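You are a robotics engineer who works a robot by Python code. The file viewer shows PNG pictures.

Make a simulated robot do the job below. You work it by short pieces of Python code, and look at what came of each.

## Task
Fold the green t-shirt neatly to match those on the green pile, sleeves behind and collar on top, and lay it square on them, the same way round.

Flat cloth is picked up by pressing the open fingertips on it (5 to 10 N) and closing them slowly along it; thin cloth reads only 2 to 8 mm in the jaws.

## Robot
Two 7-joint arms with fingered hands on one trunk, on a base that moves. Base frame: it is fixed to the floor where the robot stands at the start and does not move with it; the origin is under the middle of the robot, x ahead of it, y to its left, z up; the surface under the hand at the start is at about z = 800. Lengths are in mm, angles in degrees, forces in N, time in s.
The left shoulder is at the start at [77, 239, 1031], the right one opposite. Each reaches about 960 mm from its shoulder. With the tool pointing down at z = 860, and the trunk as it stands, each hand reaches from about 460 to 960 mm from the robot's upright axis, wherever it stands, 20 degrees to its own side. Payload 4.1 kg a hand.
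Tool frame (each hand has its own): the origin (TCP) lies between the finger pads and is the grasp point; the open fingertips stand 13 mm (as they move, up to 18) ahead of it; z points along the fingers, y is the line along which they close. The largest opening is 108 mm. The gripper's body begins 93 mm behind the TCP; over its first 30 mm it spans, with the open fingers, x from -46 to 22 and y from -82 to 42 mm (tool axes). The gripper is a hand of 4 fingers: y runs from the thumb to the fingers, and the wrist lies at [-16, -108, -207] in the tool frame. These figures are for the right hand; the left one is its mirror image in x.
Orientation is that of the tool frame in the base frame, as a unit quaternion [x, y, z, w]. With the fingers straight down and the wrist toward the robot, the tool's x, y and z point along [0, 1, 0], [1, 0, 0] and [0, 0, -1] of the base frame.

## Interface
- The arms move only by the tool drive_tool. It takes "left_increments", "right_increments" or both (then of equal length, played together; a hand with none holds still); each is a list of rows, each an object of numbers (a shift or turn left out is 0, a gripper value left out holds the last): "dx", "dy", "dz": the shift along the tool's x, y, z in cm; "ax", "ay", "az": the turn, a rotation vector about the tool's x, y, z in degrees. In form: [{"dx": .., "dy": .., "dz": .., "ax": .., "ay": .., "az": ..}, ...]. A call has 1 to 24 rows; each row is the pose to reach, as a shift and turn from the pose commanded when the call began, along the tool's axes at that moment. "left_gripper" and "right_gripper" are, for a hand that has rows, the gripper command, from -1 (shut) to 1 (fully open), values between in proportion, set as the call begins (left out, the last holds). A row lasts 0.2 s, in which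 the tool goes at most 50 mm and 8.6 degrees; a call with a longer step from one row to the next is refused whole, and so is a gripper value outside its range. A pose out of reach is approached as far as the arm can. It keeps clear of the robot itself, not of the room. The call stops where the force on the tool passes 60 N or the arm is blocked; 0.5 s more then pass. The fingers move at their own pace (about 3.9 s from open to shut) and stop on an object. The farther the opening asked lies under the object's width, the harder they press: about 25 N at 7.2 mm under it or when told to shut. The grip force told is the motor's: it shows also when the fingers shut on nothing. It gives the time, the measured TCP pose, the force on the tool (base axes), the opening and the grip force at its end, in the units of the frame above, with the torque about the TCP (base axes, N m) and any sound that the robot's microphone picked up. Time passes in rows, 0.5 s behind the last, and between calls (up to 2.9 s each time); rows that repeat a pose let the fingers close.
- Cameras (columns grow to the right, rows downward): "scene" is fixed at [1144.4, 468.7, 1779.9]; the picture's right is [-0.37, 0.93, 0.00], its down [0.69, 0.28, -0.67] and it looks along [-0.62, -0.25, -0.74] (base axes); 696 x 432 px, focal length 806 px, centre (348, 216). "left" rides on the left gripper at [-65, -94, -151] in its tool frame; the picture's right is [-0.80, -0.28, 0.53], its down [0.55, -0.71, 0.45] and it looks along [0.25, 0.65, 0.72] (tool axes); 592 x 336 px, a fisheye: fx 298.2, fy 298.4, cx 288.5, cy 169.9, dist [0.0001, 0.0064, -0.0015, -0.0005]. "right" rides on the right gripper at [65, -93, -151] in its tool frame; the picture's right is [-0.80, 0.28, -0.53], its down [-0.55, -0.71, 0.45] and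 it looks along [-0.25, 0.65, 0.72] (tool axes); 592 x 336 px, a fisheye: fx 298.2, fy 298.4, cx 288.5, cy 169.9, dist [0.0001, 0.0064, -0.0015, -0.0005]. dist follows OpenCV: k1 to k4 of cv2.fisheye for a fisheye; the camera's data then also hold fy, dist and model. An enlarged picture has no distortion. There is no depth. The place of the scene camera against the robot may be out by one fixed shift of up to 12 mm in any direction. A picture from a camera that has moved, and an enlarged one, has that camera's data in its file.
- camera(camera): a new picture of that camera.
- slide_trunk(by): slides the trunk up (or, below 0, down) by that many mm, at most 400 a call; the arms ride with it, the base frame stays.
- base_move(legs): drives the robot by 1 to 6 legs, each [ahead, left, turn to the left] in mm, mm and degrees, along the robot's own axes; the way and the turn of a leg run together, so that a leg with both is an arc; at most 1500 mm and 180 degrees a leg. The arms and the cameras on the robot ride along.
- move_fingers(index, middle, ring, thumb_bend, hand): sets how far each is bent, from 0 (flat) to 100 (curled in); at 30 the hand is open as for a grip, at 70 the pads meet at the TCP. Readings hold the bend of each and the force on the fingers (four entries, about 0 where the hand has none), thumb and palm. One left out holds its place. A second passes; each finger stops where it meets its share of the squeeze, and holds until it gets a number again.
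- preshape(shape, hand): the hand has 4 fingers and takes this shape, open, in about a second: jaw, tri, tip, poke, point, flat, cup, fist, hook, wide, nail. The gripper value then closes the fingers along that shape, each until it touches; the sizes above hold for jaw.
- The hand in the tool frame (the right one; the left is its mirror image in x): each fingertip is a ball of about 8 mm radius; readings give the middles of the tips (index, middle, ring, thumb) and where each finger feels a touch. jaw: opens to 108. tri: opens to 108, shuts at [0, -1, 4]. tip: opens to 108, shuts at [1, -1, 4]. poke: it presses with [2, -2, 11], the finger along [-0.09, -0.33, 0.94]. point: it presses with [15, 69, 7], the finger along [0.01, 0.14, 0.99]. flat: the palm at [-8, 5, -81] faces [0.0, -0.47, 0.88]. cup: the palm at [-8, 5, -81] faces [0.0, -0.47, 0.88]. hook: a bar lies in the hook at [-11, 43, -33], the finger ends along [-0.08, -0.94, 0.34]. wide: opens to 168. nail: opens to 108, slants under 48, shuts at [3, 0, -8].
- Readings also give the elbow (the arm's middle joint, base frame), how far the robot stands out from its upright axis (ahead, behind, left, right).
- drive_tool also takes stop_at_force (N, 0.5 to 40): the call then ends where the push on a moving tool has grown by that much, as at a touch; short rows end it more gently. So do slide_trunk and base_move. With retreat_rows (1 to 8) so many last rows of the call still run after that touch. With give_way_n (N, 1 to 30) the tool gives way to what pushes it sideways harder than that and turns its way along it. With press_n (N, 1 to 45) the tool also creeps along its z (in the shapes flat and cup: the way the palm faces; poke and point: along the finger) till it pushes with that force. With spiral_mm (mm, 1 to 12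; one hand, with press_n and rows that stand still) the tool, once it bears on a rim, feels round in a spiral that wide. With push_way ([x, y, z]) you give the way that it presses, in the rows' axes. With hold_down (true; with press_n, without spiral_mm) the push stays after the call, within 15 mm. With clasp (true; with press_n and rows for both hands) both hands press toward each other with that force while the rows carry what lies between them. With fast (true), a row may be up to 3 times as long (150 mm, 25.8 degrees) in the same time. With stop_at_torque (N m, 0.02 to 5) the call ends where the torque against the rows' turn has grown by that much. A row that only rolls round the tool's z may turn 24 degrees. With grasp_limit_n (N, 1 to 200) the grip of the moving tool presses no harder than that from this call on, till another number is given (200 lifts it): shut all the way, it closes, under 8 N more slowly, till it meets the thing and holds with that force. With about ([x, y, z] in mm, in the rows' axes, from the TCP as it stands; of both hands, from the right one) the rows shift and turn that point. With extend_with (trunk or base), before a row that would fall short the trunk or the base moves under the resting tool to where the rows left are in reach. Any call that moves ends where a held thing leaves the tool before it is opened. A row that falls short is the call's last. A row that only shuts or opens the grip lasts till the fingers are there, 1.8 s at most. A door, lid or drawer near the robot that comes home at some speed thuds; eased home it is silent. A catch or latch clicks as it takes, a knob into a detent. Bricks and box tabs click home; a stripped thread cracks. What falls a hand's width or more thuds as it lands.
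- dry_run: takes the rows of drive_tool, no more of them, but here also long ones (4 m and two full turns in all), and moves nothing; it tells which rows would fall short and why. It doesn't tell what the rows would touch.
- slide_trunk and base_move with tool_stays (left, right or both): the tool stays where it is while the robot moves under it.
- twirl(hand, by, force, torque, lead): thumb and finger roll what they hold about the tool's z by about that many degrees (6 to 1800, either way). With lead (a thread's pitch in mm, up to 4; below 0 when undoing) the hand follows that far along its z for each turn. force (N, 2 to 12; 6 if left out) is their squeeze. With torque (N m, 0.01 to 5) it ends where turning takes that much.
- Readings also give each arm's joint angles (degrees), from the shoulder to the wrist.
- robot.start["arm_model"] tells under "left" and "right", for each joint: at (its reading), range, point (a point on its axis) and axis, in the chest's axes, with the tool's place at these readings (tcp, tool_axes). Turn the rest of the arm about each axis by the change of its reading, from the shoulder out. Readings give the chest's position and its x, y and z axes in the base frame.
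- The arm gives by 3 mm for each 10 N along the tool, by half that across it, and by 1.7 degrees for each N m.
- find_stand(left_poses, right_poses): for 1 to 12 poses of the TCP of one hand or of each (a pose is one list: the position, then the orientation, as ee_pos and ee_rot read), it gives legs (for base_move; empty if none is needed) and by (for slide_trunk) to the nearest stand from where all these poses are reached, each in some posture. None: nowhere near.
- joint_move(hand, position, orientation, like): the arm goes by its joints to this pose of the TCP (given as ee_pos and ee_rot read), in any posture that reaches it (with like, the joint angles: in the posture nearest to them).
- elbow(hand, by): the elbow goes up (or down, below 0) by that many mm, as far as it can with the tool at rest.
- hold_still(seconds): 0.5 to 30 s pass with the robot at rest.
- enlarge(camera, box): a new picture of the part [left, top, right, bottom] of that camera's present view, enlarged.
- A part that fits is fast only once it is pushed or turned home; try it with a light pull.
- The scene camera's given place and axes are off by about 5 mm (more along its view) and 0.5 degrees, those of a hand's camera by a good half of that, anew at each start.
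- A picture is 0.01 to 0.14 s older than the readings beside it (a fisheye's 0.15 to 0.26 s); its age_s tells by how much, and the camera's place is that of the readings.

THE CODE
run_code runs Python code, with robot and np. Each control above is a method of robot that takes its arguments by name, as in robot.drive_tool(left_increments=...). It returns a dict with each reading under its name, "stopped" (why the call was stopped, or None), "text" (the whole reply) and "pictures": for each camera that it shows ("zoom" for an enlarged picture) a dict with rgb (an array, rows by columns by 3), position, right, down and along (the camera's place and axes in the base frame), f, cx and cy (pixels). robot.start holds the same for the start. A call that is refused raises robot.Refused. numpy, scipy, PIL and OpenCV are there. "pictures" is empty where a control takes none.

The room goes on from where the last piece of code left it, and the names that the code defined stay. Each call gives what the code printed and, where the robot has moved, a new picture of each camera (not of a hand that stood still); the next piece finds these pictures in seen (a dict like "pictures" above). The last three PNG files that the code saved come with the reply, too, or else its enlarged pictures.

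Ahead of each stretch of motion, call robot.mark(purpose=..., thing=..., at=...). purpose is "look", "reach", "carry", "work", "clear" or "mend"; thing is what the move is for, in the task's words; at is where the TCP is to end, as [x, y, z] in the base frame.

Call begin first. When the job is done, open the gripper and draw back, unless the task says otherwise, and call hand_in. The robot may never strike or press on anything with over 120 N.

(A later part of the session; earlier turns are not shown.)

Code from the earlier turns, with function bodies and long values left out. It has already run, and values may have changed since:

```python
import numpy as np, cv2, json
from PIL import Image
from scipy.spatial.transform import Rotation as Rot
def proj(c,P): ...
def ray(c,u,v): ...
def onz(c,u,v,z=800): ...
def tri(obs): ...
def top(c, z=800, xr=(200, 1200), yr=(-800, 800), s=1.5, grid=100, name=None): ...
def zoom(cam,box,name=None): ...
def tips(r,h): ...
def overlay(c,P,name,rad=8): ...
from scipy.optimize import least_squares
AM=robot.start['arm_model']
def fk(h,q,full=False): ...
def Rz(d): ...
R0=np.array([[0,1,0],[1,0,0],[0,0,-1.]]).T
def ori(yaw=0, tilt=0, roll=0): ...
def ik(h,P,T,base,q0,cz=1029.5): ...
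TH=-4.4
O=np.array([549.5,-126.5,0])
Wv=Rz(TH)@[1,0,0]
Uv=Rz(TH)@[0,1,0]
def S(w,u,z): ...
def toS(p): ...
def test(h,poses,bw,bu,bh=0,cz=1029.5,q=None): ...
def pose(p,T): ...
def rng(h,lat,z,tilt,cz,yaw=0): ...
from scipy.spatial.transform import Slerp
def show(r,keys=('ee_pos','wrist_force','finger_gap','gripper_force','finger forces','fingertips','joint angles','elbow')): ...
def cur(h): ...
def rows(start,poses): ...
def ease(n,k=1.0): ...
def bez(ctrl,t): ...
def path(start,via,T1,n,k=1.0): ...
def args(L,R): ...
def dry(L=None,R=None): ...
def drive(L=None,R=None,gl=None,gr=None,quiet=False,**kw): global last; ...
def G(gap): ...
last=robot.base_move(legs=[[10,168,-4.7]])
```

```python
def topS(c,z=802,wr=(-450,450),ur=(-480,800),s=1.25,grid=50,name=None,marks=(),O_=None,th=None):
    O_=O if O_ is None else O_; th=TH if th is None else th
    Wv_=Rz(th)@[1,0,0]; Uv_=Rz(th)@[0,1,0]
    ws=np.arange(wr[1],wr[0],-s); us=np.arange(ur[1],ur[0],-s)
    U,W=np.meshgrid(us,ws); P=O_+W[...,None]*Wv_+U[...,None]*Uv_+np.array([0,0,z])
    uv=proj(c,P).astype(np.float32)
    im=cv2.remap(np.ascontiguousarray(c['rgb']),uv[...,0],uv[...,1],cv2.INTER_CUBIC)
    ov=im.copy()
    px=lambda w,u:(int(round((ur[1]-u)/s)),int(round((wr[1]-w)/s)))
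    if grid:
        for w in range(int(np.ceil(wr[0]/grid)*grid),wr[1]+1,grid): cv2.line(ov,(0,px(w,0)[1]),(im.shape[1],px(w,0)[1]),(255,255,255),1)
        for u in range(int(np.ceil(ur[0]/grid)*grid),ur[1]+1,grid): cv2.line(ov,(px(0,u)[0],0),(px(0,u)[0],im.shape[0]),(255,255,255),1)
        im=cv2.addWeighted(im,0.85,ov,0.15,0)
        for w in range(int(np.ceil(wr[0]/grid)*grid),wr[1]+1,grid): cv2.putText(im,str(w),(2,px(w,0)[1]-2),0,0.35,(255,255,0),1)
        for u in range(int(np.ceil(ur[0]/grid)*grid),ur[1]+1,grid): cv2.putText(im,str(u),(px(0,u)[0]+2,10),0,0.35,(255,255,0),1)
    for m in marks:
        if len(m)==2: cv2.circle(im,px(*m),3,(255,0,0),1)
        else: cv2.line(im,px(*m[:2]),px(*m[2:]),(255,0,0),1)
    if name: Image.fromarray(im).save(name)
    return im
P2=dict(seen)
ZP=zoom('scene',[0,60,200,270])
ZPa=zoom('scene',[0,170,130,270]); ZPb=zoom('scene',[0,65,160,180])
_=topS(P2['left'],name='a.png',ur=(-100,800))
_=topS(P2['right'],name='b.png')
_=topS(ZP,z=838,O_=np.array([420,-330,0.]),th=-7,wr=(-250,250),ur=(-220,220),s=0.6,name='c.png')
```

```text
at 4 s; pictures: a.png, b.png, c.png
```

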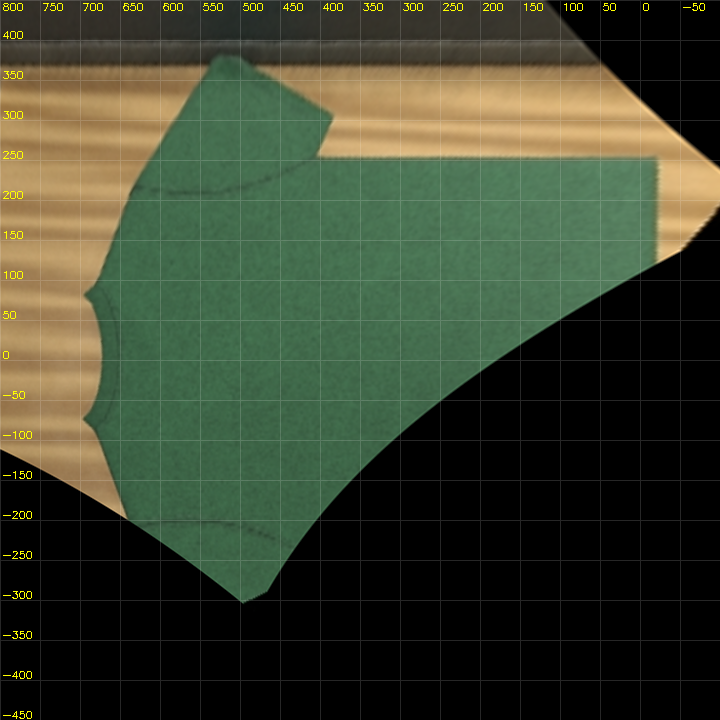

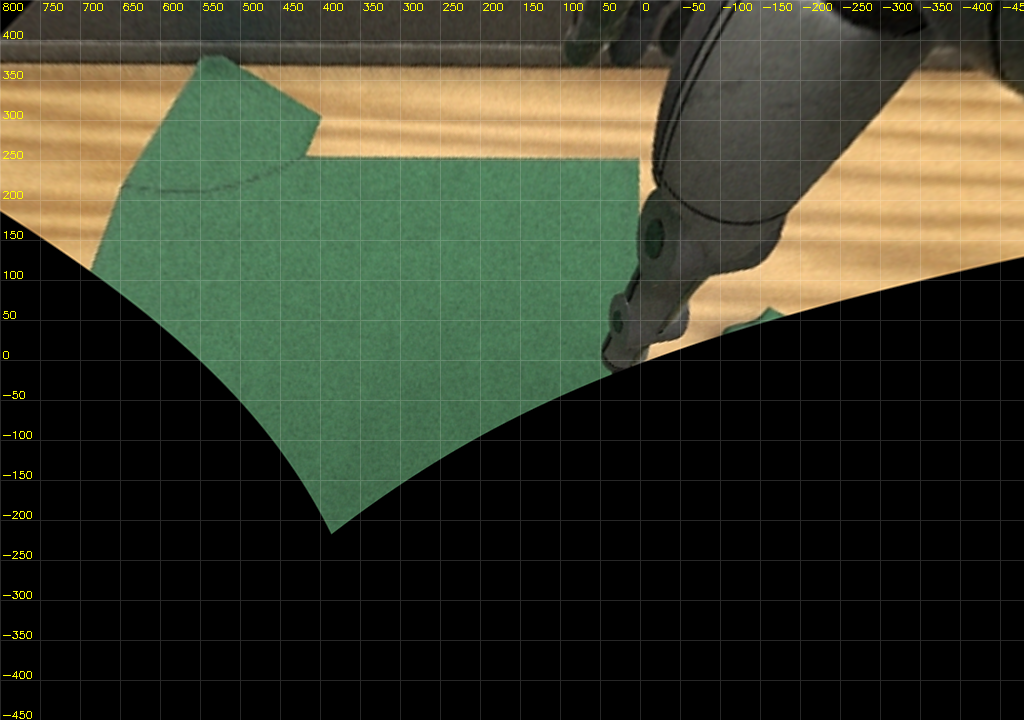

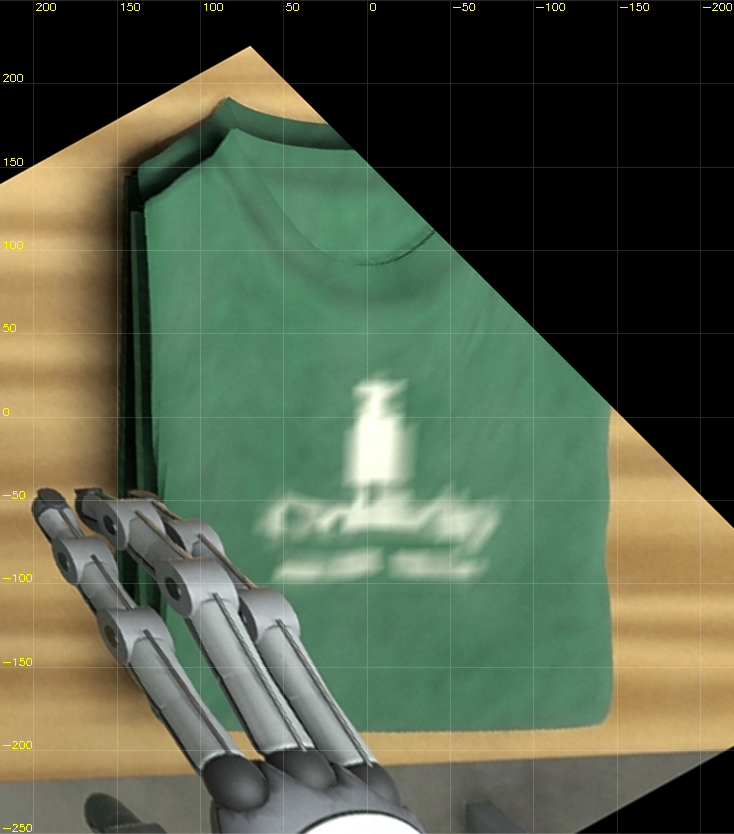

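```python
L=path(cur('left'),[S(300,520,1050),S(327,500,850)],ori(TH),13)
R=path(cur('right'),[S(205,45,1030),S(224,33,850)],ori(TH),13)
dry(L,R)
dry([(S(327,500,812),ori(TH))],[(S(224,33,812),ori(TH))])
```

```text
every row is in reach
left fingertips at the last pose, as now bent (base frame): [[973.0, 333.0, 847.0], [975.0, 352.0, 847.0], [977.0, 370.0, 851.0], [852.0, 358.0, 849.0]]
right fingertips at the last pose, as now bent (base frame): [[836.0, -107.0, 847.0], [835.0, -126.0, 847.0], [834.0, -144.0, 851.0], [713.0, -114.0, 849.0]]
every row is in reach
left fingertips at the last pose, as now bent (base frame): [[973.0, 333.0, 809.0], [975.0, 352.0, 809.0], [977.0, 370.0, 813.0], [852.0, 358.0, 811.0]]
right fingertips at the last pose, as now bent (base frame): [[836.0, -107.0, 809.0], [835.0, -126.0, 809.0], [834.0, -144.0, 813.0], [713.0, -114.0, 811.0]]
at 4 s; pictures: scene
```

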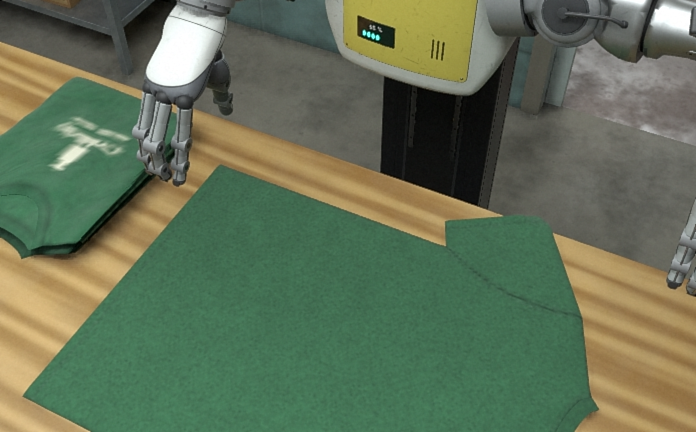

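```python
L=path(cur('left'),[S(300,520,1050),S(327,500,842)],ori(TH),18,0.9)
R=path(cur('right'),[S(205,45,1030),S(224,33,842)],ori(TH),18,0.9)
print(max(np.linalg.norm(a[0]-b[0]) for a,b in zip(L[1:],L[:-1])))
robot.mark(purpose='reach',thing='far cuff and far hem corner of the green t-shirt',at=[float(v) for v in S(327,500,815)])
drive(L,R,G(38),G(38));
```

```text
48.94799918477095
t 8.6 stopped None base [16.1, 166.0, -4.7] chest z 1130.0
left S [322.7 498.7 853.1] z-axis [0.058, 0.005, -0.998] yaw -4.0
    {'ee_pos': [909.5, 346.0, 853.1], 'wrist_force': [-28.7, 3.4, 19.3], 'finger_gap': 36.1, 'gripper_force': 0.1, 'finger forces': [0.1, 36.1, 0.0, 0.0, 0.1, 0.0], 'fingertips': [[-8.8, 27.2, 4.6], [10.3, 21.2, 3.0], [27.2, 27.0, 0.5], [1.8, -27.7, 3.0]], 'joint angles': [62.9, 34.6, -50.1, 61.2, 42.2, -59.8, 39.2], 'elbow': [477.0, 498.0, 1024.0]}
right S [222.5  31.9 843.4] z-axis [0.004, 0.004, -1.0] yaw -4.3
    {'ee_pos': [773.8, -111.8, 843.4], 'wrist_force': [-0.2, -1.6, 2.6], 'finger_gap': 36.9, 'gripper_force': 0.0, 'finger forces': [0.1, 0.0, 0.0, 0.0, 0.0, 0.0], 'fingertips': [[9.1, 27.2, 4.8], [-10.3, 27.0, 3.9], [-27.5, 27.3, 0.1], [-2.4, -26.4, 2.9]], 'joint angles': [69.3, 49.2, -64.6, 70.4, -119.9, 57.1, -139.3], 'elbow': [392.0, -304.0, 1094.0]}
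at 9 s; pictures: scene, right, left
```

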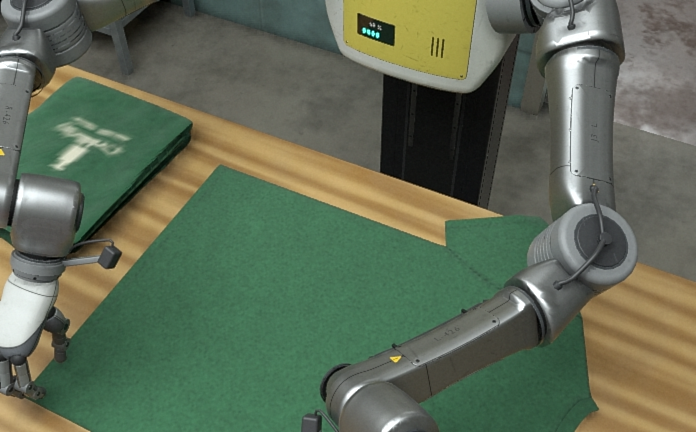

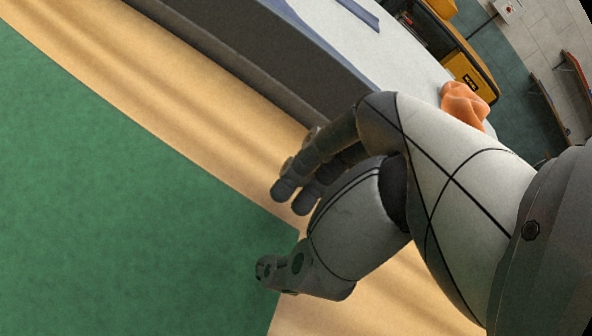

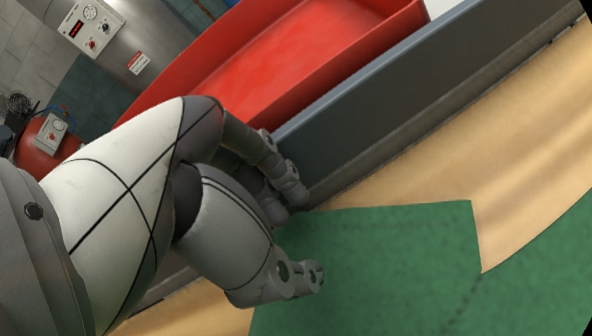

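```python
print(last['text'])
P3=dict(seen)
print([toS(p) for p in tips(last,'left')])
A=zoom('left',[220,100,360,240],'a.png')
B=zoom('right',[150,0,350,180],'b.png')
```

```text
t: 8.6
left_ee_pos: [909.5, 346.0, 853.1]
left_ee_rot: [0.731, 0.682, 0.023, 0.018]
left_wrist_force: [-28.7, 3.4, 19.3]
left_moment: [0.14, -1.42, 0.64]
left_finger_gap: 36.1
left_gripper_force: 0.1
left_shape: jaw
left_bend: [56.0, 61.0, 56.0, 56.0]
left_finger forces: [0.1, 36.1, 0.0, 0.0, 0.1, 0.0]
left_fingertips: [[-8.8, 27.2, 4.6], [10.3, 21.2, 3.0], [27.2, 27.0, 0.5], [1.8, -27.7, 3.0]]
left_touch: [-, [9.6, 53.6, -22.9], -, -]
left_joint angles: [62.9, 34.6, -50.1, 61.2, 42.2, -59.8, 39.2]
left_elbow: [477.0, 498.0, 1024.0]
right_ee_pos: [773.8, -111.8, 843.4]
right_ee_rot: [0.733, 0.68, 0.003, 0.0]
right_wrist_force: [-0.2, -1.6, 2.6]
right_moment: [0.04, 0.19, 0.23]
right_finger_gap: 36.9
right_gripper_force: 0.0
right_shape: jaw
right_bend: [56.0, 56.0, 56.0, 56.0]
right_finger forces: [0.1, 0.0, 0.0, 0.0, 0.0, 0.0]
right_fingertips: [[9.1, 27.2, 4.8], [-10.3, 27.0, 3.9], [-27.5, 27.3, 0.1], [-2.4, -26.4, 2.9]]
right_joint angles: [69.3, 49.2, -64.6, 70.4, -119.9, 57.1, -139.3]
right_elbow: [392.0, -304.0, 1094.0]
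left joints allow a turn about the tool's z of: [40.0, -50.0]
right joints allow a turn about the tool's z of: [100.0, -20.0]
trunk travel left (down, up): [-637.0, 303.0]
robot x, y, heading: [16.1, 166.0, -4.7]
stands out: [940.0, 290.0, 450.0, 510.0]
chest position: [15.4, 166.2, 1130.0]
chest axes: [[0.9965, -0.0839, 0.0018], [0.0839, 0.9965, 0.0008], [-0.0018, -0.0006, 1.0]]
[array([350.2, 490.2, 850. ]), array([343.9, 509.2, 851.4]), array([349.5, 526.1, 854.4]), array([295.2, 500.4, 848.5])]
at 9 s; pictures: a.png, b.png
```

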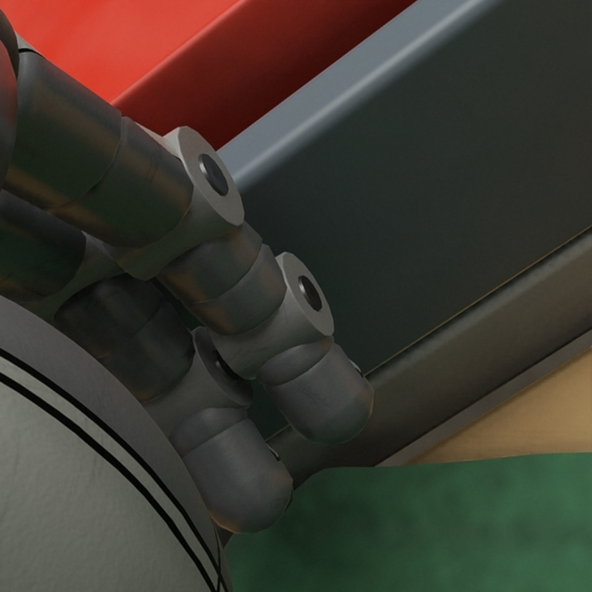

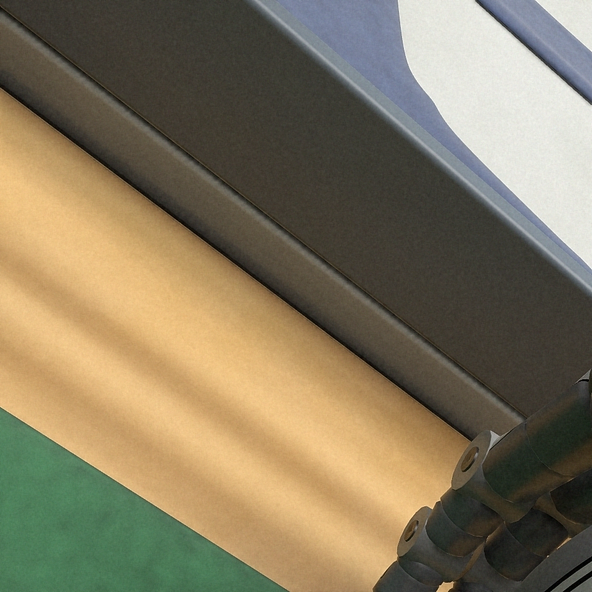

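```python
CMD={'left':L[-1],'right':R[-1]}
def meas(h): return np.array(last[h+'_ee_pos'],float),Rot.from_quat(last[h+'_ee_rot']).as_matrix()
def cur(h): return CMD[h]
def sync(*hs):
    for h in hs or ('left','right'): CMD[h]=meas(h)
def drive(L=None,R=None,gl=None,gr=None,quiet=False,**kw):
    global last
    a=args(L,R)
    if gl is not None: a['left_gripper']=gl
    if gr is not None: a['right_gripper']=gr
    last=robot.drive_tool(**a,**kw)
    if L is not None: CMD['left']=L[-1]
    if R is not None: CMD['right']=R[-1]
    if not quiet: show(last)
    return last
robot.mark(purpose='mend',thing='left hand off the upstand, over the far sleeve',at=[float(v) for v in S(298,495,840)])
L=path(cur('left'),[S(305,498,844),S(298,495,840)],ori(TH),4)
drive(L,None);
```

```text
t 10.5 stopped None base [16.2, 166.0, -4.7] chest z 1129.9
left S [296.6 493.7 841.6] z-axis [0.0, 0.003, -1.0] yaw -4.5
    {'ee_pos': [883.1, 343.0, 841.6], 'wrist_force': [0.9, -0.3, -1.3], 'finger_gap': 38.8, 'gripper_force': 0.0, 'finger forces': [0.0, 0.0, 0.0, 0.1, 0.1, 0.0], 'fingertips': [[-8.8, 27.2, 4.6], [10.3, 27.4, 4.0], [27.2, 27.0, 0.5], [2.1, -27.7, 3.6]], 'joint angles': [60.0, 37.1, -49.0, 69.6, 42.5, -65.1, 41.4], 'elbow': [466.0, 519.0, 1014.0]}
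right S [225.3  32.2 841.4] z-axis [0.0, 0.003, -1.0] yaw -4.3
    {'ee_pos': [776.6, -111.7, 841.4], 'wrist_force': [0.5, -0.1, 1.6], 'finger_gap': 36.9, 'gripper_force': 0.2, 'finger forces': [0.0, 0.0, 0.0, 0.1, 0.0, 0.1], 'fingertips': [[9.1, 27.2, 4.8], [-10.3, 27.0, 3.9], [-27.5, 27.3, 0.1], [-2.4, -26.4, 2.9]], 'joint angles': [69.4, 49.8, -64.5, 71.6, -120.2, 57.4, -138.6], 'elbow': [390.0, -307.0, 1096.0]}
at 11 s; pictures: scene, left
```

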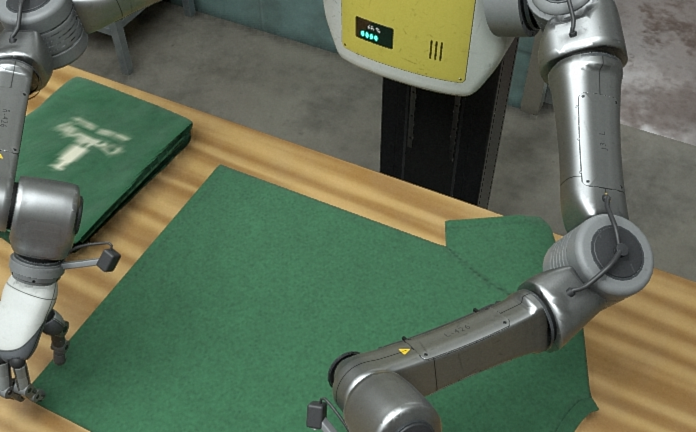

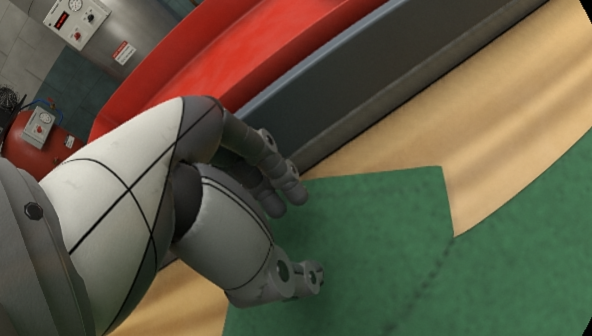

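```python
def cam(k): return robot.camera(camera=k)['pictures'][k]
c=cam('right'); _=topS(c,wr=(120,400),ur=(-100,250),s=0.5,grid=25,name='a.png',marks=[tuple(toS(p)[:2]) for p in tips(last,'right')])
c=cam('left'); _=topS(c,wr=(150,420),ur=(330,680),s=0.5,grid=25,name='b.png',marks=[tuple(toS(p)[:2]) for p in tips(last,'left')])
```

```text
at 11 s; pictures: a.png, b.png
```

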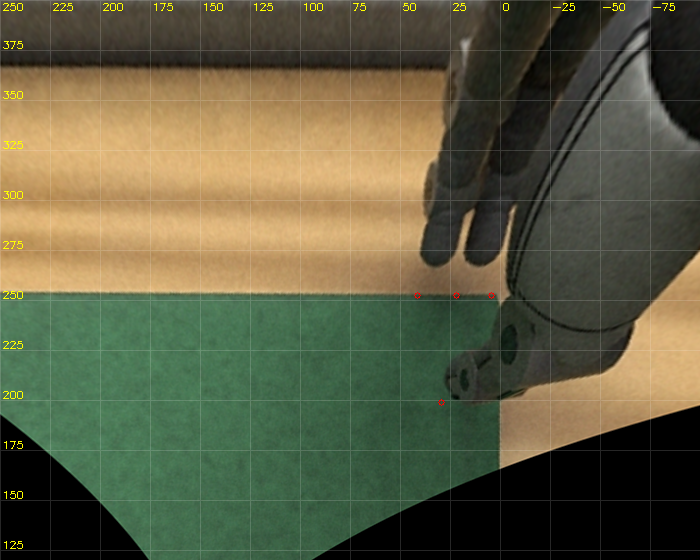

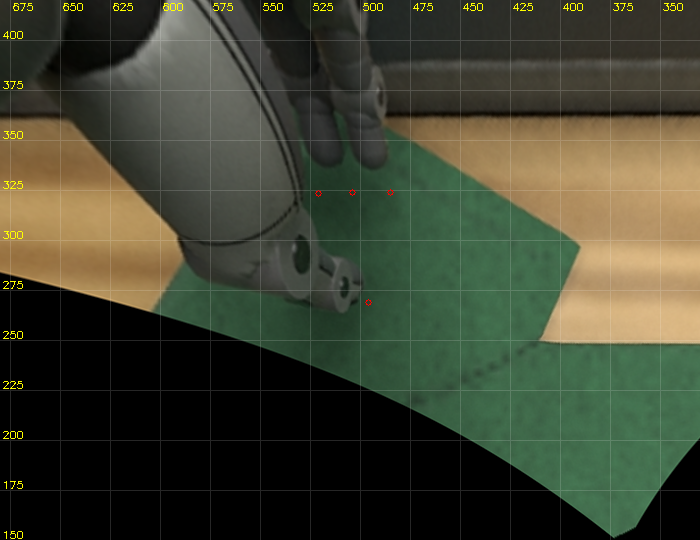

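```python
robot.mark(purpose='reach',thing='far cuff and far hem corner of the green t-shirt',at=[float(v) for v in S(298,495,814)])
L=path(cur('left'),[S(298,495,820)],ori(TH),4)
R=path(cur('right'),[S(220,34,828),S(220,34,820)],ori(TH),4)
drive(L,R,quiet=True); print(last['left_wrist_force'],last['right_wrist_force'],last['left_finger forces'],last['right_finger forces'])
if max(last['left_finger forces']+last['right_finger forces'])<10:
    drive([L[-1]]*4,[R[-1]]*4,press_n=7); print(last['text'][:400])
```

```text
[2.0, 1.1, 0.3] [0.1, -0.1, 1.3] [0.1, 0.1, 0.0, 0.1, 0.1, 0.0] [0.0, 0.0, 0.1, 0.0, 0.0, 0.1]
t 13.5 stopped None base [16.2, 166.0, -4.7] chest z 1130.0
left S [297.  494.3 813.6] z-axis [0.0, 0.003, -1.0] yaw -4.5
    {'ee_pos': [883.5, 343.6, 813.6], 'wrist_force': [0.3, -0.9, 3.9], 'finger_gap': 38.8, 'gripper_force': 0.0, 'finger forces': [0.0, 0.0, 0.0, 0.0, 0.1, 0.1], 'fingertips': [[-9.2, 26.2, 3.6], [9.5, 26.4, 3.3], [27.2, 27.0, 0.5], [2.1, -27.7, 3.6]], 'joint angles': [58.4, 35.8, -49.5, 67.4, 41.1, -62.3, 41.2], 'elbow': [463.0, 514.0, 1001.0]}
right S [218.6  33.1 816. ] z-axis [0.002, 0.004, -1.0] yaw -4.3
    {'ee_pos': [770.0, -110.3, 816.0], 'wrist_force': [0.7, 0.1, 2.5], 'finger_gap': 36.9, 'gripper_force': 0.1, 'finger forces': [0.1, 0.1, 0.1, 0.1, 0.0, 0.1], 'fingertips': [[9.1, 27.2, 4.8], [-10.3, 27.0, 3.9], [-27.5, 27.3, 0.1], [-2.4, -26.4, 2.9]], 'joint angles': [67.6, 49.3, -65.4, 72.3, -122.1, 55.7, -136.8], 'elbow': [388.0, -307.0, 1084.0]}
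t: 13.5
left_ee_pos: [883.5, 343.6, 813.6]
left_ee_rot: [0.734, 0.679, 0.001, -0.001]
left_wrist_force: [0.3, -0.9, 3.9]
left_mean force: [1.4, -0.42, 1.19]
left_moment: [0.13, 0.09, 0.23]
left_finger_gap: 38.8
left_gripper_force: 0.0
left_shape: jaw
left_bend: [56.0, 56.0, 56.0, 55.0]
left_finger forces: [0.0, 0.0, 0.0, 0.0, 0.1, 0.1]
left_fingertips: [[-9.2, 26.2, 3.6], [9.5, 26.4, 3.3], [27.2,
at 14 s; pictures: scene, right, left
```

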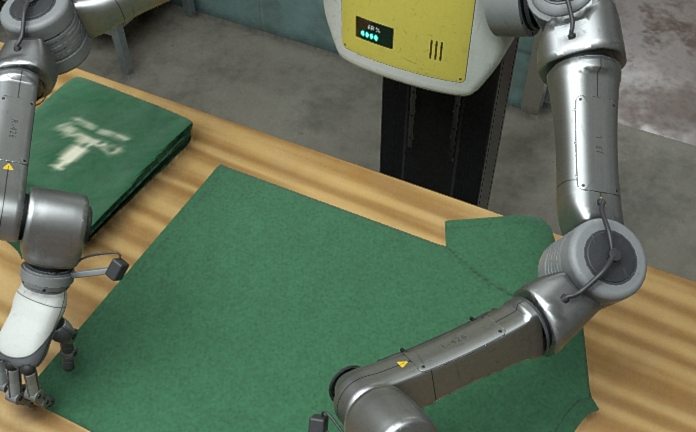

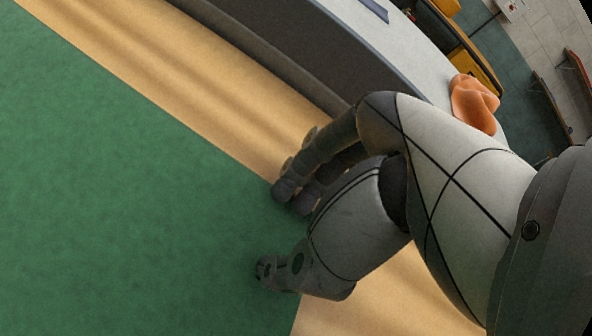

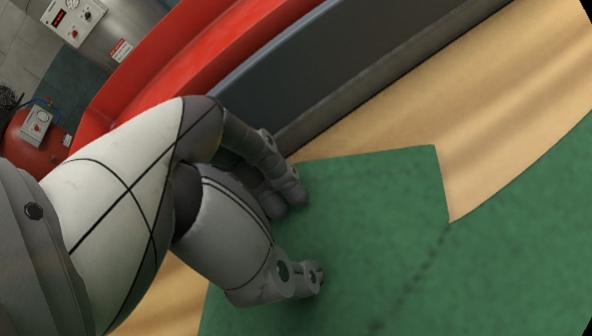

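```python
print(last['text'][-700:])
Z=[dict(dz=0.0)]
last=robot.drive_tool(left_increments=Z*6,right_increments=Z*6,press_n=8); show(last); print(last['text'])
```

```text
_force: 0.1
right_shape: jaw
right_bend: [56.0, 56.0, 56.0, 56.0]
right_finger forces: [0.1, 0.1, 0.1, 0.1, 0.0, 0.1]
right_fingertips: [[9.1, 27.2, 4.8], [-10.3, 27.0, 3.9], [-27.5, 27.3, 0.1], [-2.4, -26.4, 2.9]]
right_joint angles: [67.6, 49.3, -65.4, 72.3, -122.1, 55.7, -136.8]
right_elbow: [388.0, -307.0, 1084.0]
left joints allow a turn about the tool's z of: [50.0, -70.0]
right joints allow a turn about the tool's z of: [100.0, -20.0]
trunk travel left (down, up): [-637.0, 303.0]
robot x, y, heading: [16.2, 166.0, -4.7]
stands out: [920.0, 290.0, 470.0, 520.0]
chest position: [22.9, 166.2, 1130.0]
chest axes: [[0.9964, -0.0842, -0.005], [0.0843, 0.9964, 0.0002], [0.005, -0.0006, 1.0]]
t 15.6 stopped None base [16.2, 166.0, -4.7] chest z 1130.0
left S [296.9 494.3 813.5] z-axis [0.003, 0.003, -1.0] yaw -4.5
    {'ee_pos': [883.4, 343.6, 813.5], 'wrist_force': [0.0, -0.8, 7.8], 'finger_gap': 38.0, 'gripper_force': 0.1, 'finger forces': [0.0, 0.1, 0.0, 0.1, 0.0, 0.1], 'fingertips': [[-9.2, 26.2, 3.6], [9.5, 26.4, 3.3], [27.2, 27.0, 0.5], [1.8, -27.5, 2.6]], 'joint angles': [58.4, 35.6, -49.5, 67.0, 41.0, -62.0, 41.0], 'elbow': [463.0, 513.1, 1000.0]}
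right S [218.4  33.3 814.9] z-axis [0.002, 0.004, -1.0] yaw -4.3
    {'ee_pos': [769.8, -110.1, 814.9], 'wrist_force': [0.9, -0.8, 9.0], 'finger_gap': 36.5, 'gripper_force': 0.1, 'finger forces': [0.1, 0.1, 0.0, 0.0, 0.0, 0.1], 'fingertips': [[7.6, 25.8, 5.0], [-9.4, 26.3, 3.7], [-27.5, 27.3, 0.1], [-2.4, -26.4, 2.9]], 'joint angles': [67.5, 49.1, -65.5, 71.9, -122.1, 55.5, -137.0], 'elbow': [388.0, -306.0, 1083.0]}
t: 15.6
left_ee_pos: [883.4, 343.6, 813.5]
left_ee_rot: [0.734, 0.679, 0.002, 0.0]
left_wrist_force: [0.0, -0.8, 7.8]
left_mean force: [-0.11, -0.89, 7.23]
left_moment: [0.14, 0.09, 0.23]
left_finger_gap: 38.0
left_gripper_force: 0.1
left_shape: jaw
left_bend: [56.0, 56.0, 56.0, 56.0]
left_finger forces: [0.0, 0.1, 0.0, 0.1, 0.0, 0.1]
left_fingertips: [[-9.2, 26.2, 3.6], [9.5, 26.4, 3.3], [27.2, 27.0, 0.5], [1.8, -27.5, 2.6]]
left_joint angles: [58.4, 35.6, -49.5, 67.0, 41.0, -62.0, 41.0]
left_elbow: [463.0, 513.1, 1000.0]
right_ee_pos: [769.8, -110.1, 814.9]
right_ee_rot: [0.733, 0.68, 0.002, -0.001]
right_wrist_force: [0.9, -0.8, 9.0]
right_mean force: [0.92, -0.44, 6.86]
right_moment: [-0.15, 0.41, 0.13]
right_finger_gap: 36.5
right_gripper_force: 0.1
right_shape: jaw
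right_bend: [56.0, 56.0, 56.0, 57.0]
right_finger forces: [0.1, 0.1, 0.0, 0.0, 0.0, 0.1]
right_fingertips: [[7.6, 25.8, 5.0], [-9.4, 26.3, 3.7], [-27.5, 27.3, 0.1], [-2.4, -26.4, 2.9]]
right_joint angles: [67.5, 49.1, -65.5, 71.9, -122.1, 55.5, -137.0]
right_elbow: [388.0, -306.0, 1083.0]
left joints allow a turn about the tool's z of: [50.0, -70.0]
right joints allow a turn about the tool's z of: [100.0, -20.0]
trunk travel left (down, up): [-637.0, 303.0]
robot x, y, heading: [16.2, 166.0, -4.7]
stands out: [910.0, 290.0, 470.0, 510.0]
chest position: [21.3, 166.1, 1130.0]
chest axes: [[0.9964, -0.0842, -0.0036], [0.0842, 0.9964, 0.0004], [0.0035, -0.0007, 1.0]]
at 16 s; pictures: scene
```

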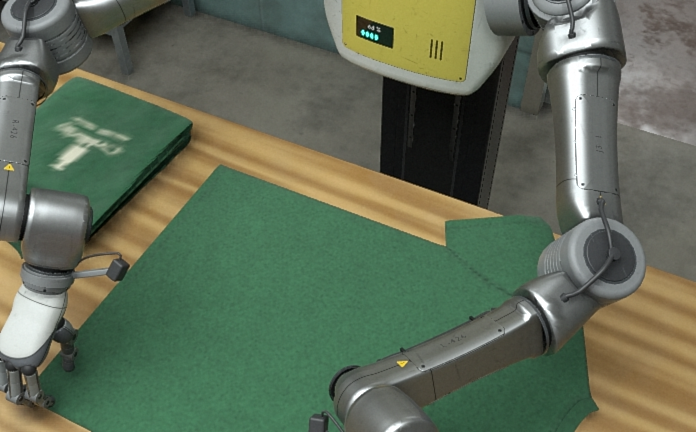

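```python
robot.mark(purpose='work',thing='pinch up the far side of the green t-shirt',at=[float(v) for v in S(283,495,814)])
sh=[-0.2,-0.45,-0.7,-0.95,-1.2,-1.4,-1.4,-1.4,-1.4,-1.4]
last=robot.drive_tool(left_increments=[dict(dy=s) for s in sh],right_increments=[dict(dy=s,ax=-2.0*min(1,(i+1)/2)) for i,s in enumerate(sh)],left_gripper=-1,right_gripper=-1,press_n=8); show(last)
A=zoom('left',[230,150,390,310],'a.png')
B=zoom('right',[200,150,360,310],'b.png')
```

```text
t 18.1 stopped None base [16.2, 166.0, -4.7] chest z 1129.9
left S [282.9 494.3 813.9] z-axis [0.002, 0.004, -1.0] yaw -4.6
    {'ee_pos': [869.5, 344.6, 813.9], 'wrist_force': [-0.2, -1.3, 8.8], 'finger_gap': 0.0, 'gripper_force': 24.9, 'finger forces': [0.0, 0.0, 0.1, 0.1, 0.1, 0.0], 'fingertips': [[-8.9, 2.3, 3.9], [8.8, 2.9, 4.7], [27.1, 1.1, 0.0], [0.8, -12.7, 4.6]], 'joint angles': [56.7, 37.0, -49.0, 71.3, 40.0, -63.7, 42.7], 'elbow': [456.0, 525.0, 995.0]}
right S [203.8  33.6 816. ] z-axis [0.037, -0.001, -0.999] yaw -4.6
    {'ee_pos': [755.3, -108.6, 816.0], 'wrist_force': [-0.7, 0.5, 7.5], 'finger_gap': 0.0, 'gripper_force': 25.0, 'finger forces': [0.0, 0.1, 0.0, 0.1, 0.0, 0.1], 'fingertips': [[10.7, 4.6, 5.1], [-9.4, 5.6, 5.8], [-26.3, 0.3, 0.2], [0.8, -7.7, 2.7]], 'joint angles': [66.7, 51.2, -65.7, 77.6, -125.8, 55.8, -131.8], 'elbow': [379.0, -318.0, 1084.0]}
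at 19 s; pictures: scene, right, left, a.png, b.png
```

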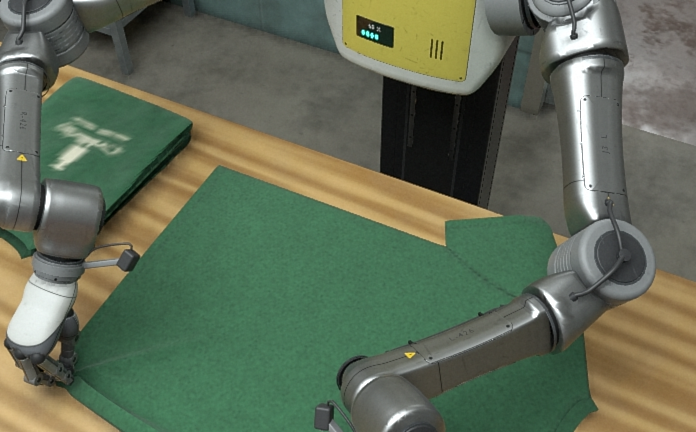

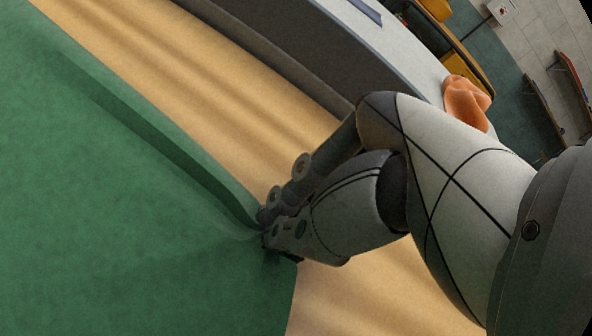

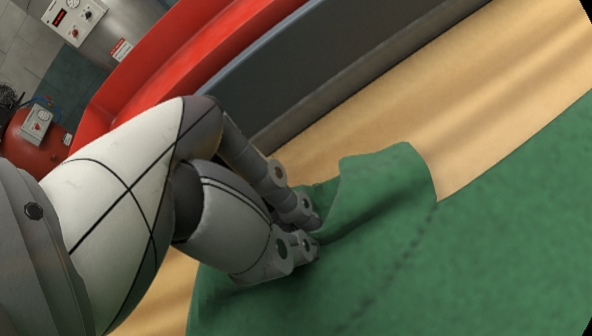

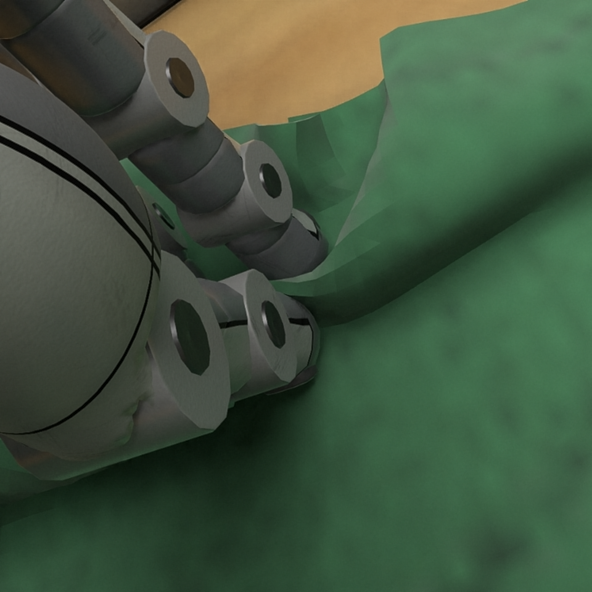

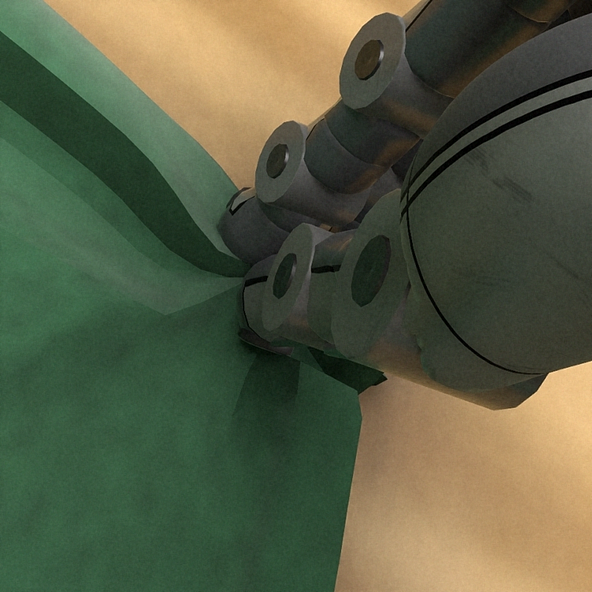

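```python
sync()
for h in CMD: CMD[h]=(CMD[h][0]-[0,0,2.0],CMD[h][1])
def arc(w0,wf,u,th,z0=816,zend=820,hk=0.92,tilt=25,t0=0,yaw=0,loop=4):
    r=w0-wf; a=np.radians(th); f=th/180
    w=wf+r*np.cos(a)+np.sign(r)*loop*f; z=z0+(zend-z0)*f+hk*abs(r)*np.sin(a)
    return S(w,u,z),ori(TH+yaw,t0+(tilt-t0)*f)
ths=95*ease(9,0.7)
L=[arc(281,140,495,t) for t in ths]; R=[arc(204,140,34,t,t0=2) for t in ths]
robot.mark(purpose='work',thing='fold the far side of the green t-shirt inward',at=[float(v) for v in arc(281,140,495,180)[0]])
drive(L,R);
```

```text
t 21.1 stopped None base [16.2, 166.0, -4.7] chest z 1129.6
left S [129.7 495.2 943.9] z-axis [0.226, -0.021, -0.974] yaw -4.1
    {'ee_pos': [716.8, 357.3, 943.9], 'wrist_force': [1.5, -1.8, 0.7], 'finger_gap': 0.0, 'gripper_force': 25.0, 'finger forces': [0.0, 0.1, 0.0, 0.0, 0.0, 0.1], 'fingertips': [[-9.6, 2.4, 4.3], [8.6, 0.3, 3.3], [27.1, 1.1, 0.0], [0.2, -12.8, 4.1]], 'joint angles': [43.6, 54.5, -39.2, 121.4, 29.3, -82.0, 61.7], 'elbow': [380.0, 645.0, 996.0]}
right S [137.4  33.7 875.6] z-axis [0.24, -0.019, -0.971] yaw -4.2
    {'ee_pos': [689.1, -103.4, 875.6], 'wrist_force': [1.1, 1.2, 0.3], 'finger_gap': 0.0, 'gripper_force': 24.7, 'finger forces': [0.1, 0.0, 0.1, 0.0, 0.1, 0.0], 'fingertips': [[10.7, 4.6, 5.1], [-9.4, 5.6, 5.8], [-26.3, 0.3, 0.2], [0.6, -6.2, 3.9]], 'joint angles': [65.0, 62.4, -63.1, 105.5, -140.9, 62.3, -112.7], 'elbow': [331.0, -370.0, 1112.0]}
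at 21 s; pictures: scene, right, left
```

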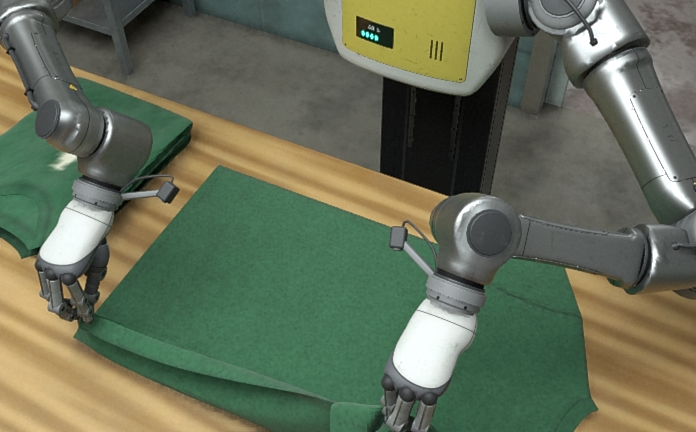

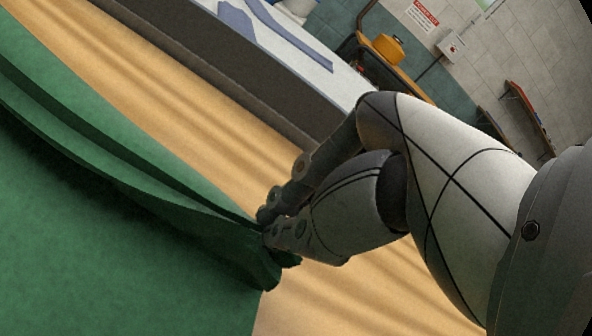

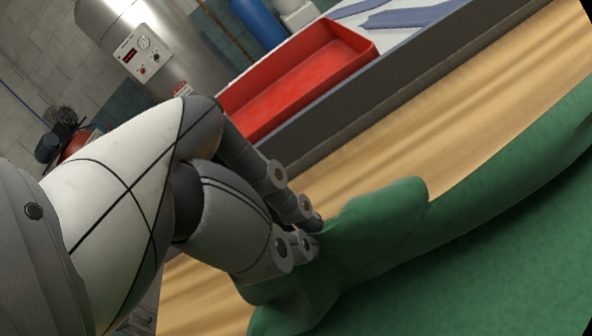

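```python
ths=95+(170-95)*ease(9,0.8)
L=[arc(281,140,495,t) for t in ths]; R=[arc(204,140,34,t,t0=2) for t in ths]
drive(L,R);
```

```text
t 24.8 stopped None base [16.2, 166.0, -4.7] chest z 1129.9
left S [  5.1 493.8 838.5] z-axis [0.398, -0.029, -0.917] yaw -4.2
    {'ee_pos': [592.5, 365.5, 838.5], 'wrist_force': [0.5, -0.2, 0.5], 'finger_gap': 0.0, 'gripper_force': 25.2, 'finger forces': [0.1, 0.0, 0.0, 0.1, 0.0, 0.1], 'fingertips': [[-10.3, 0.8, 3.9], [8.4, 1.0, 4.5], [27.1, 1.1, 0.0], [0.6, -10.4, 3.3]], 'joint angles': [16.9, 55.1, -45.9, 135.7, -7.5, -74.3, 72.2], 'elbow': [251.0, 683.0, 912.0]}
right S [ 81.6  33.4 829.1] z-axis [0.398, -0.03, -0.917] yaw -4.0
    {'ee_pos': [633.4, -99.5, 829.1], 'wrist_force': [0.7, 2.8, 0.3], 'finger_gap': 0.0, 'gripper_force': 25.6, 'finger forces': [0.0, 0.1, 0.1, 0.0, 0.1, 0.1], 'fingertips': [[10.7, 4.6, 5.1], [-9.4, 5.6, 5.8], [-26.3, 0.3, 0.2], [0.6, -6.2, 3.9]], 'joint angles': [44.1, 60.8, -50.0, 120.5, -164.0, 67.8, -108.1], 'elbow': [276.0, -388.0, 1020.0]}
at 25 s; pictures: scene, right, left
```

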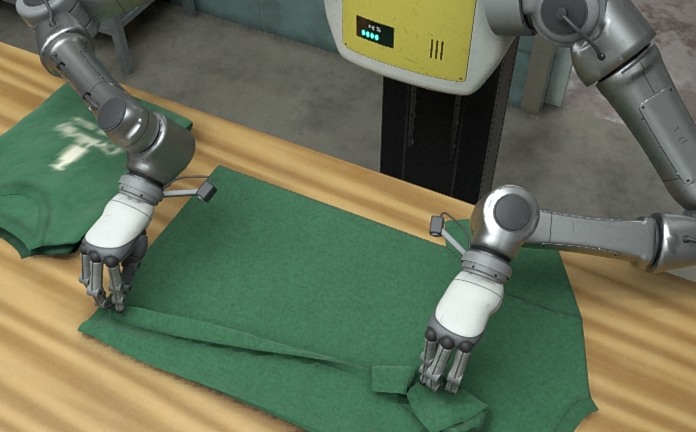

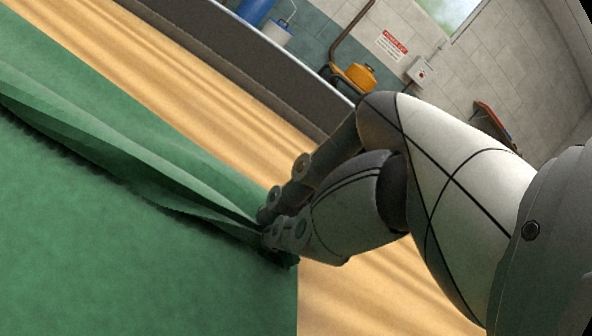

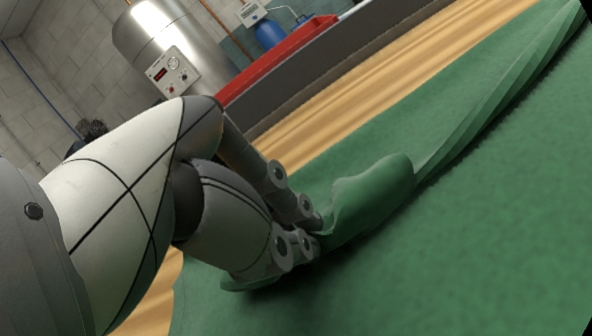

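```python
FL=[(140,-50,140,720),(-138,-50,-138,720)]
_=topS(seen['scene'],z=806,wr=(-300,300),ur=(-80,750),s=0.8,name='a.png',marks=FL)
_=topS(seen['left'],z=806,wr=(-100,300),ur=(-80,750),s=0.8,name='b.png',marks=FL)
_=topS(seen['right'],z=806,wr=(-100,300),ur=(-80,750),s=0.8,name='c.png',marks=FL)
```

```text
at 25 s; pictures: a.png, b.png, c.png
```

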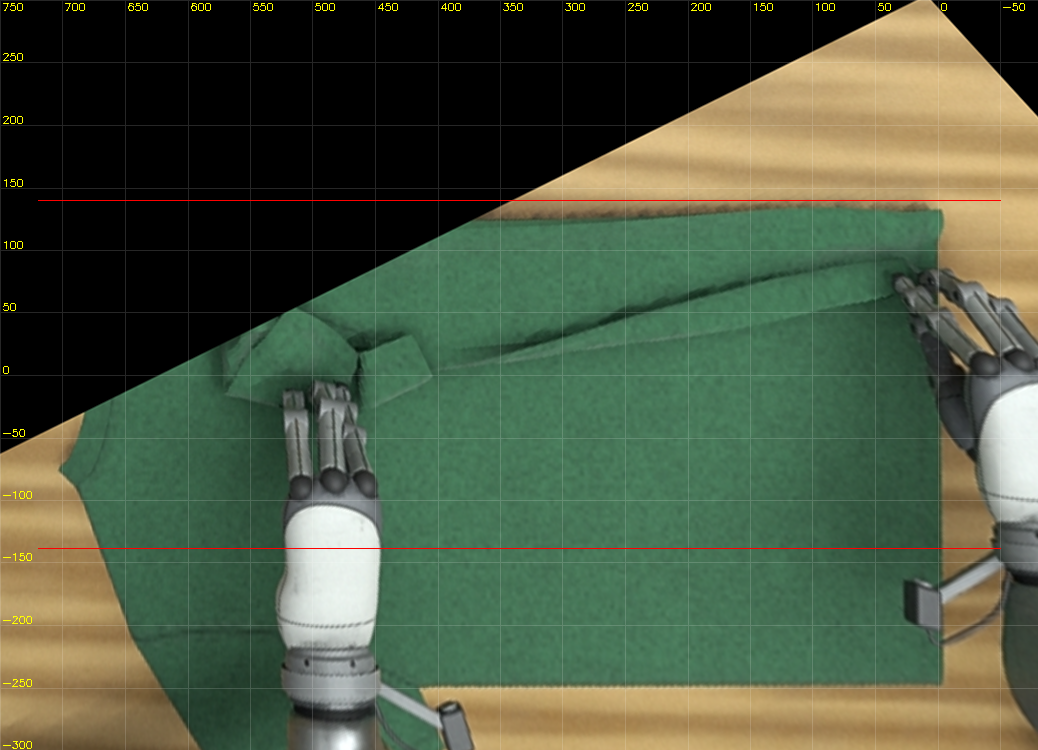

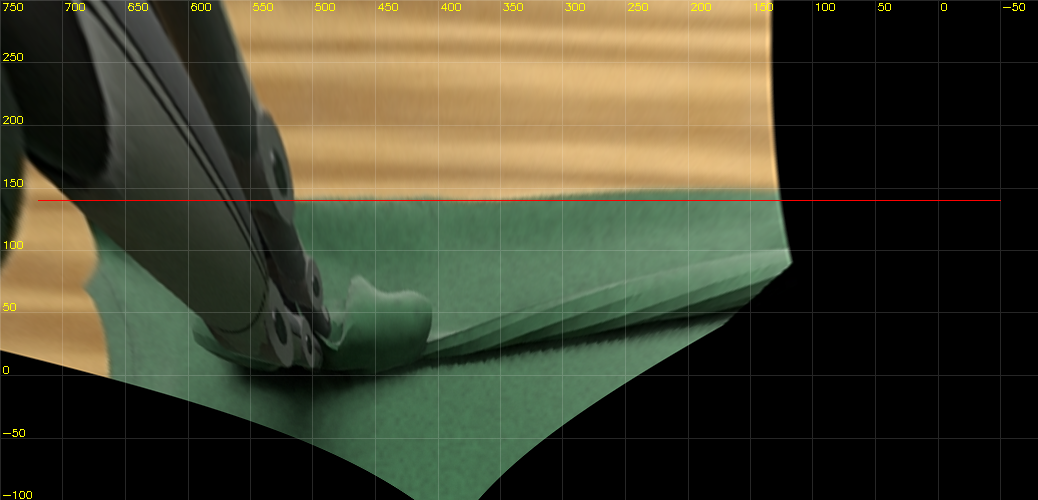

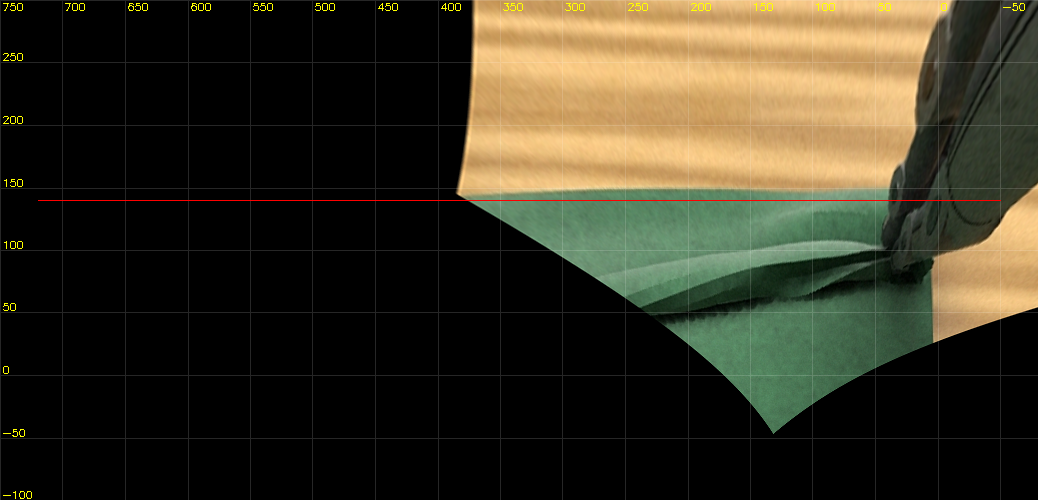

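```python
L=path(cur('left'),[S(18,495,823)],ori(TH,24),4); R=path(cur('right'),[S(81,34,823)],ori(TH,24),4)
drive(L,R,quiet=True); print(last['left_wrist_force'],last['right_wrist_force'])
Pa={k:cam(k) for k in ('scene','left','right')}
robot.mark(purpose='clear',thing='far flap of the green t-shirt',at=[float(v) for v in S(-15,495,900)])
def seq(w,u,lst,yaw=0): return [(S(w+dw,u+du,z),ori(TH+yaw,t)) for dw,du,z,t in lst]
lst=[(0,0,824,24),(0,0,826,24),(-2,0,828,23),(-6,0,830,22),(-12,0,832,21),(-20,0,835,20),(-28,0,842,18),(-33,0,855,15),(-35,0,872,12),(-35,0,890,9),(-35,0,900,8)]
L=seq(18,495,[(a*0.5,b,c,d) for a,b,c,d in lst]); R=seq(81,34,lst)
drive(L,R,G(34),G(34));
```

```text
[-1.3, -3.4, 3.4] [0.7, 2.4, 1.2]
t 29.6 stopped None base [16.2, 166.0, -4.7] chest z 1130.0
left S [ -1.7 494.4 899.8] z-axis [0.135, -0.011, -0.991] yaw -4.2
    {'ee_pos': [585.7, 366.6, 899.8], 'wrist_force': [1.3, -1.7, -2.6], 'finger_gap': 35.0, 'gripper_force': 0.0, 'finger forces': [0.0, 0.0, 0.1, 0.0, 0.0, 0.0], 'fingertips': [[-8.5, 23.3, 3.6], [9.8, 25.1, 4.9], [26.8, 25.4, -0.6], [1.4, -26.2, 2.9]], 'joint angles': [31.4, 59.9, -39.4, 141.6, 26.8, -90.4, 70.0], 'elbow': [318.0, 686.0, 977.0]}
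right S [ 47.5  32.7 903.3] z-axis [0.124, -0.013, -0.992] yaw -4.2
    {'ee_pos': [599.4, -97.5, 903.3], 'wrist_force': [0.8, 0.5, 0.1], 'finger_gap': 34.2, 'gripper_force': 0.0, 'finger forces': [0.0, 0.1, 0.1, 0.0, 0.0, 0.0], 'fingertips': [[8.9, 25.4, 4.5], [-10.4, 25.0, 4.2], [-26.5, 24.5, 0.8], [-2.2, -25.5, 2.7]], 'joint angles': [54.6, 64.8, -45.6, 118.8, -133.7, 78.0, -118.3], 'elbow': [296.0, -392.0, 1083.0]}
at 30 s; pictures: scene, right, left
```

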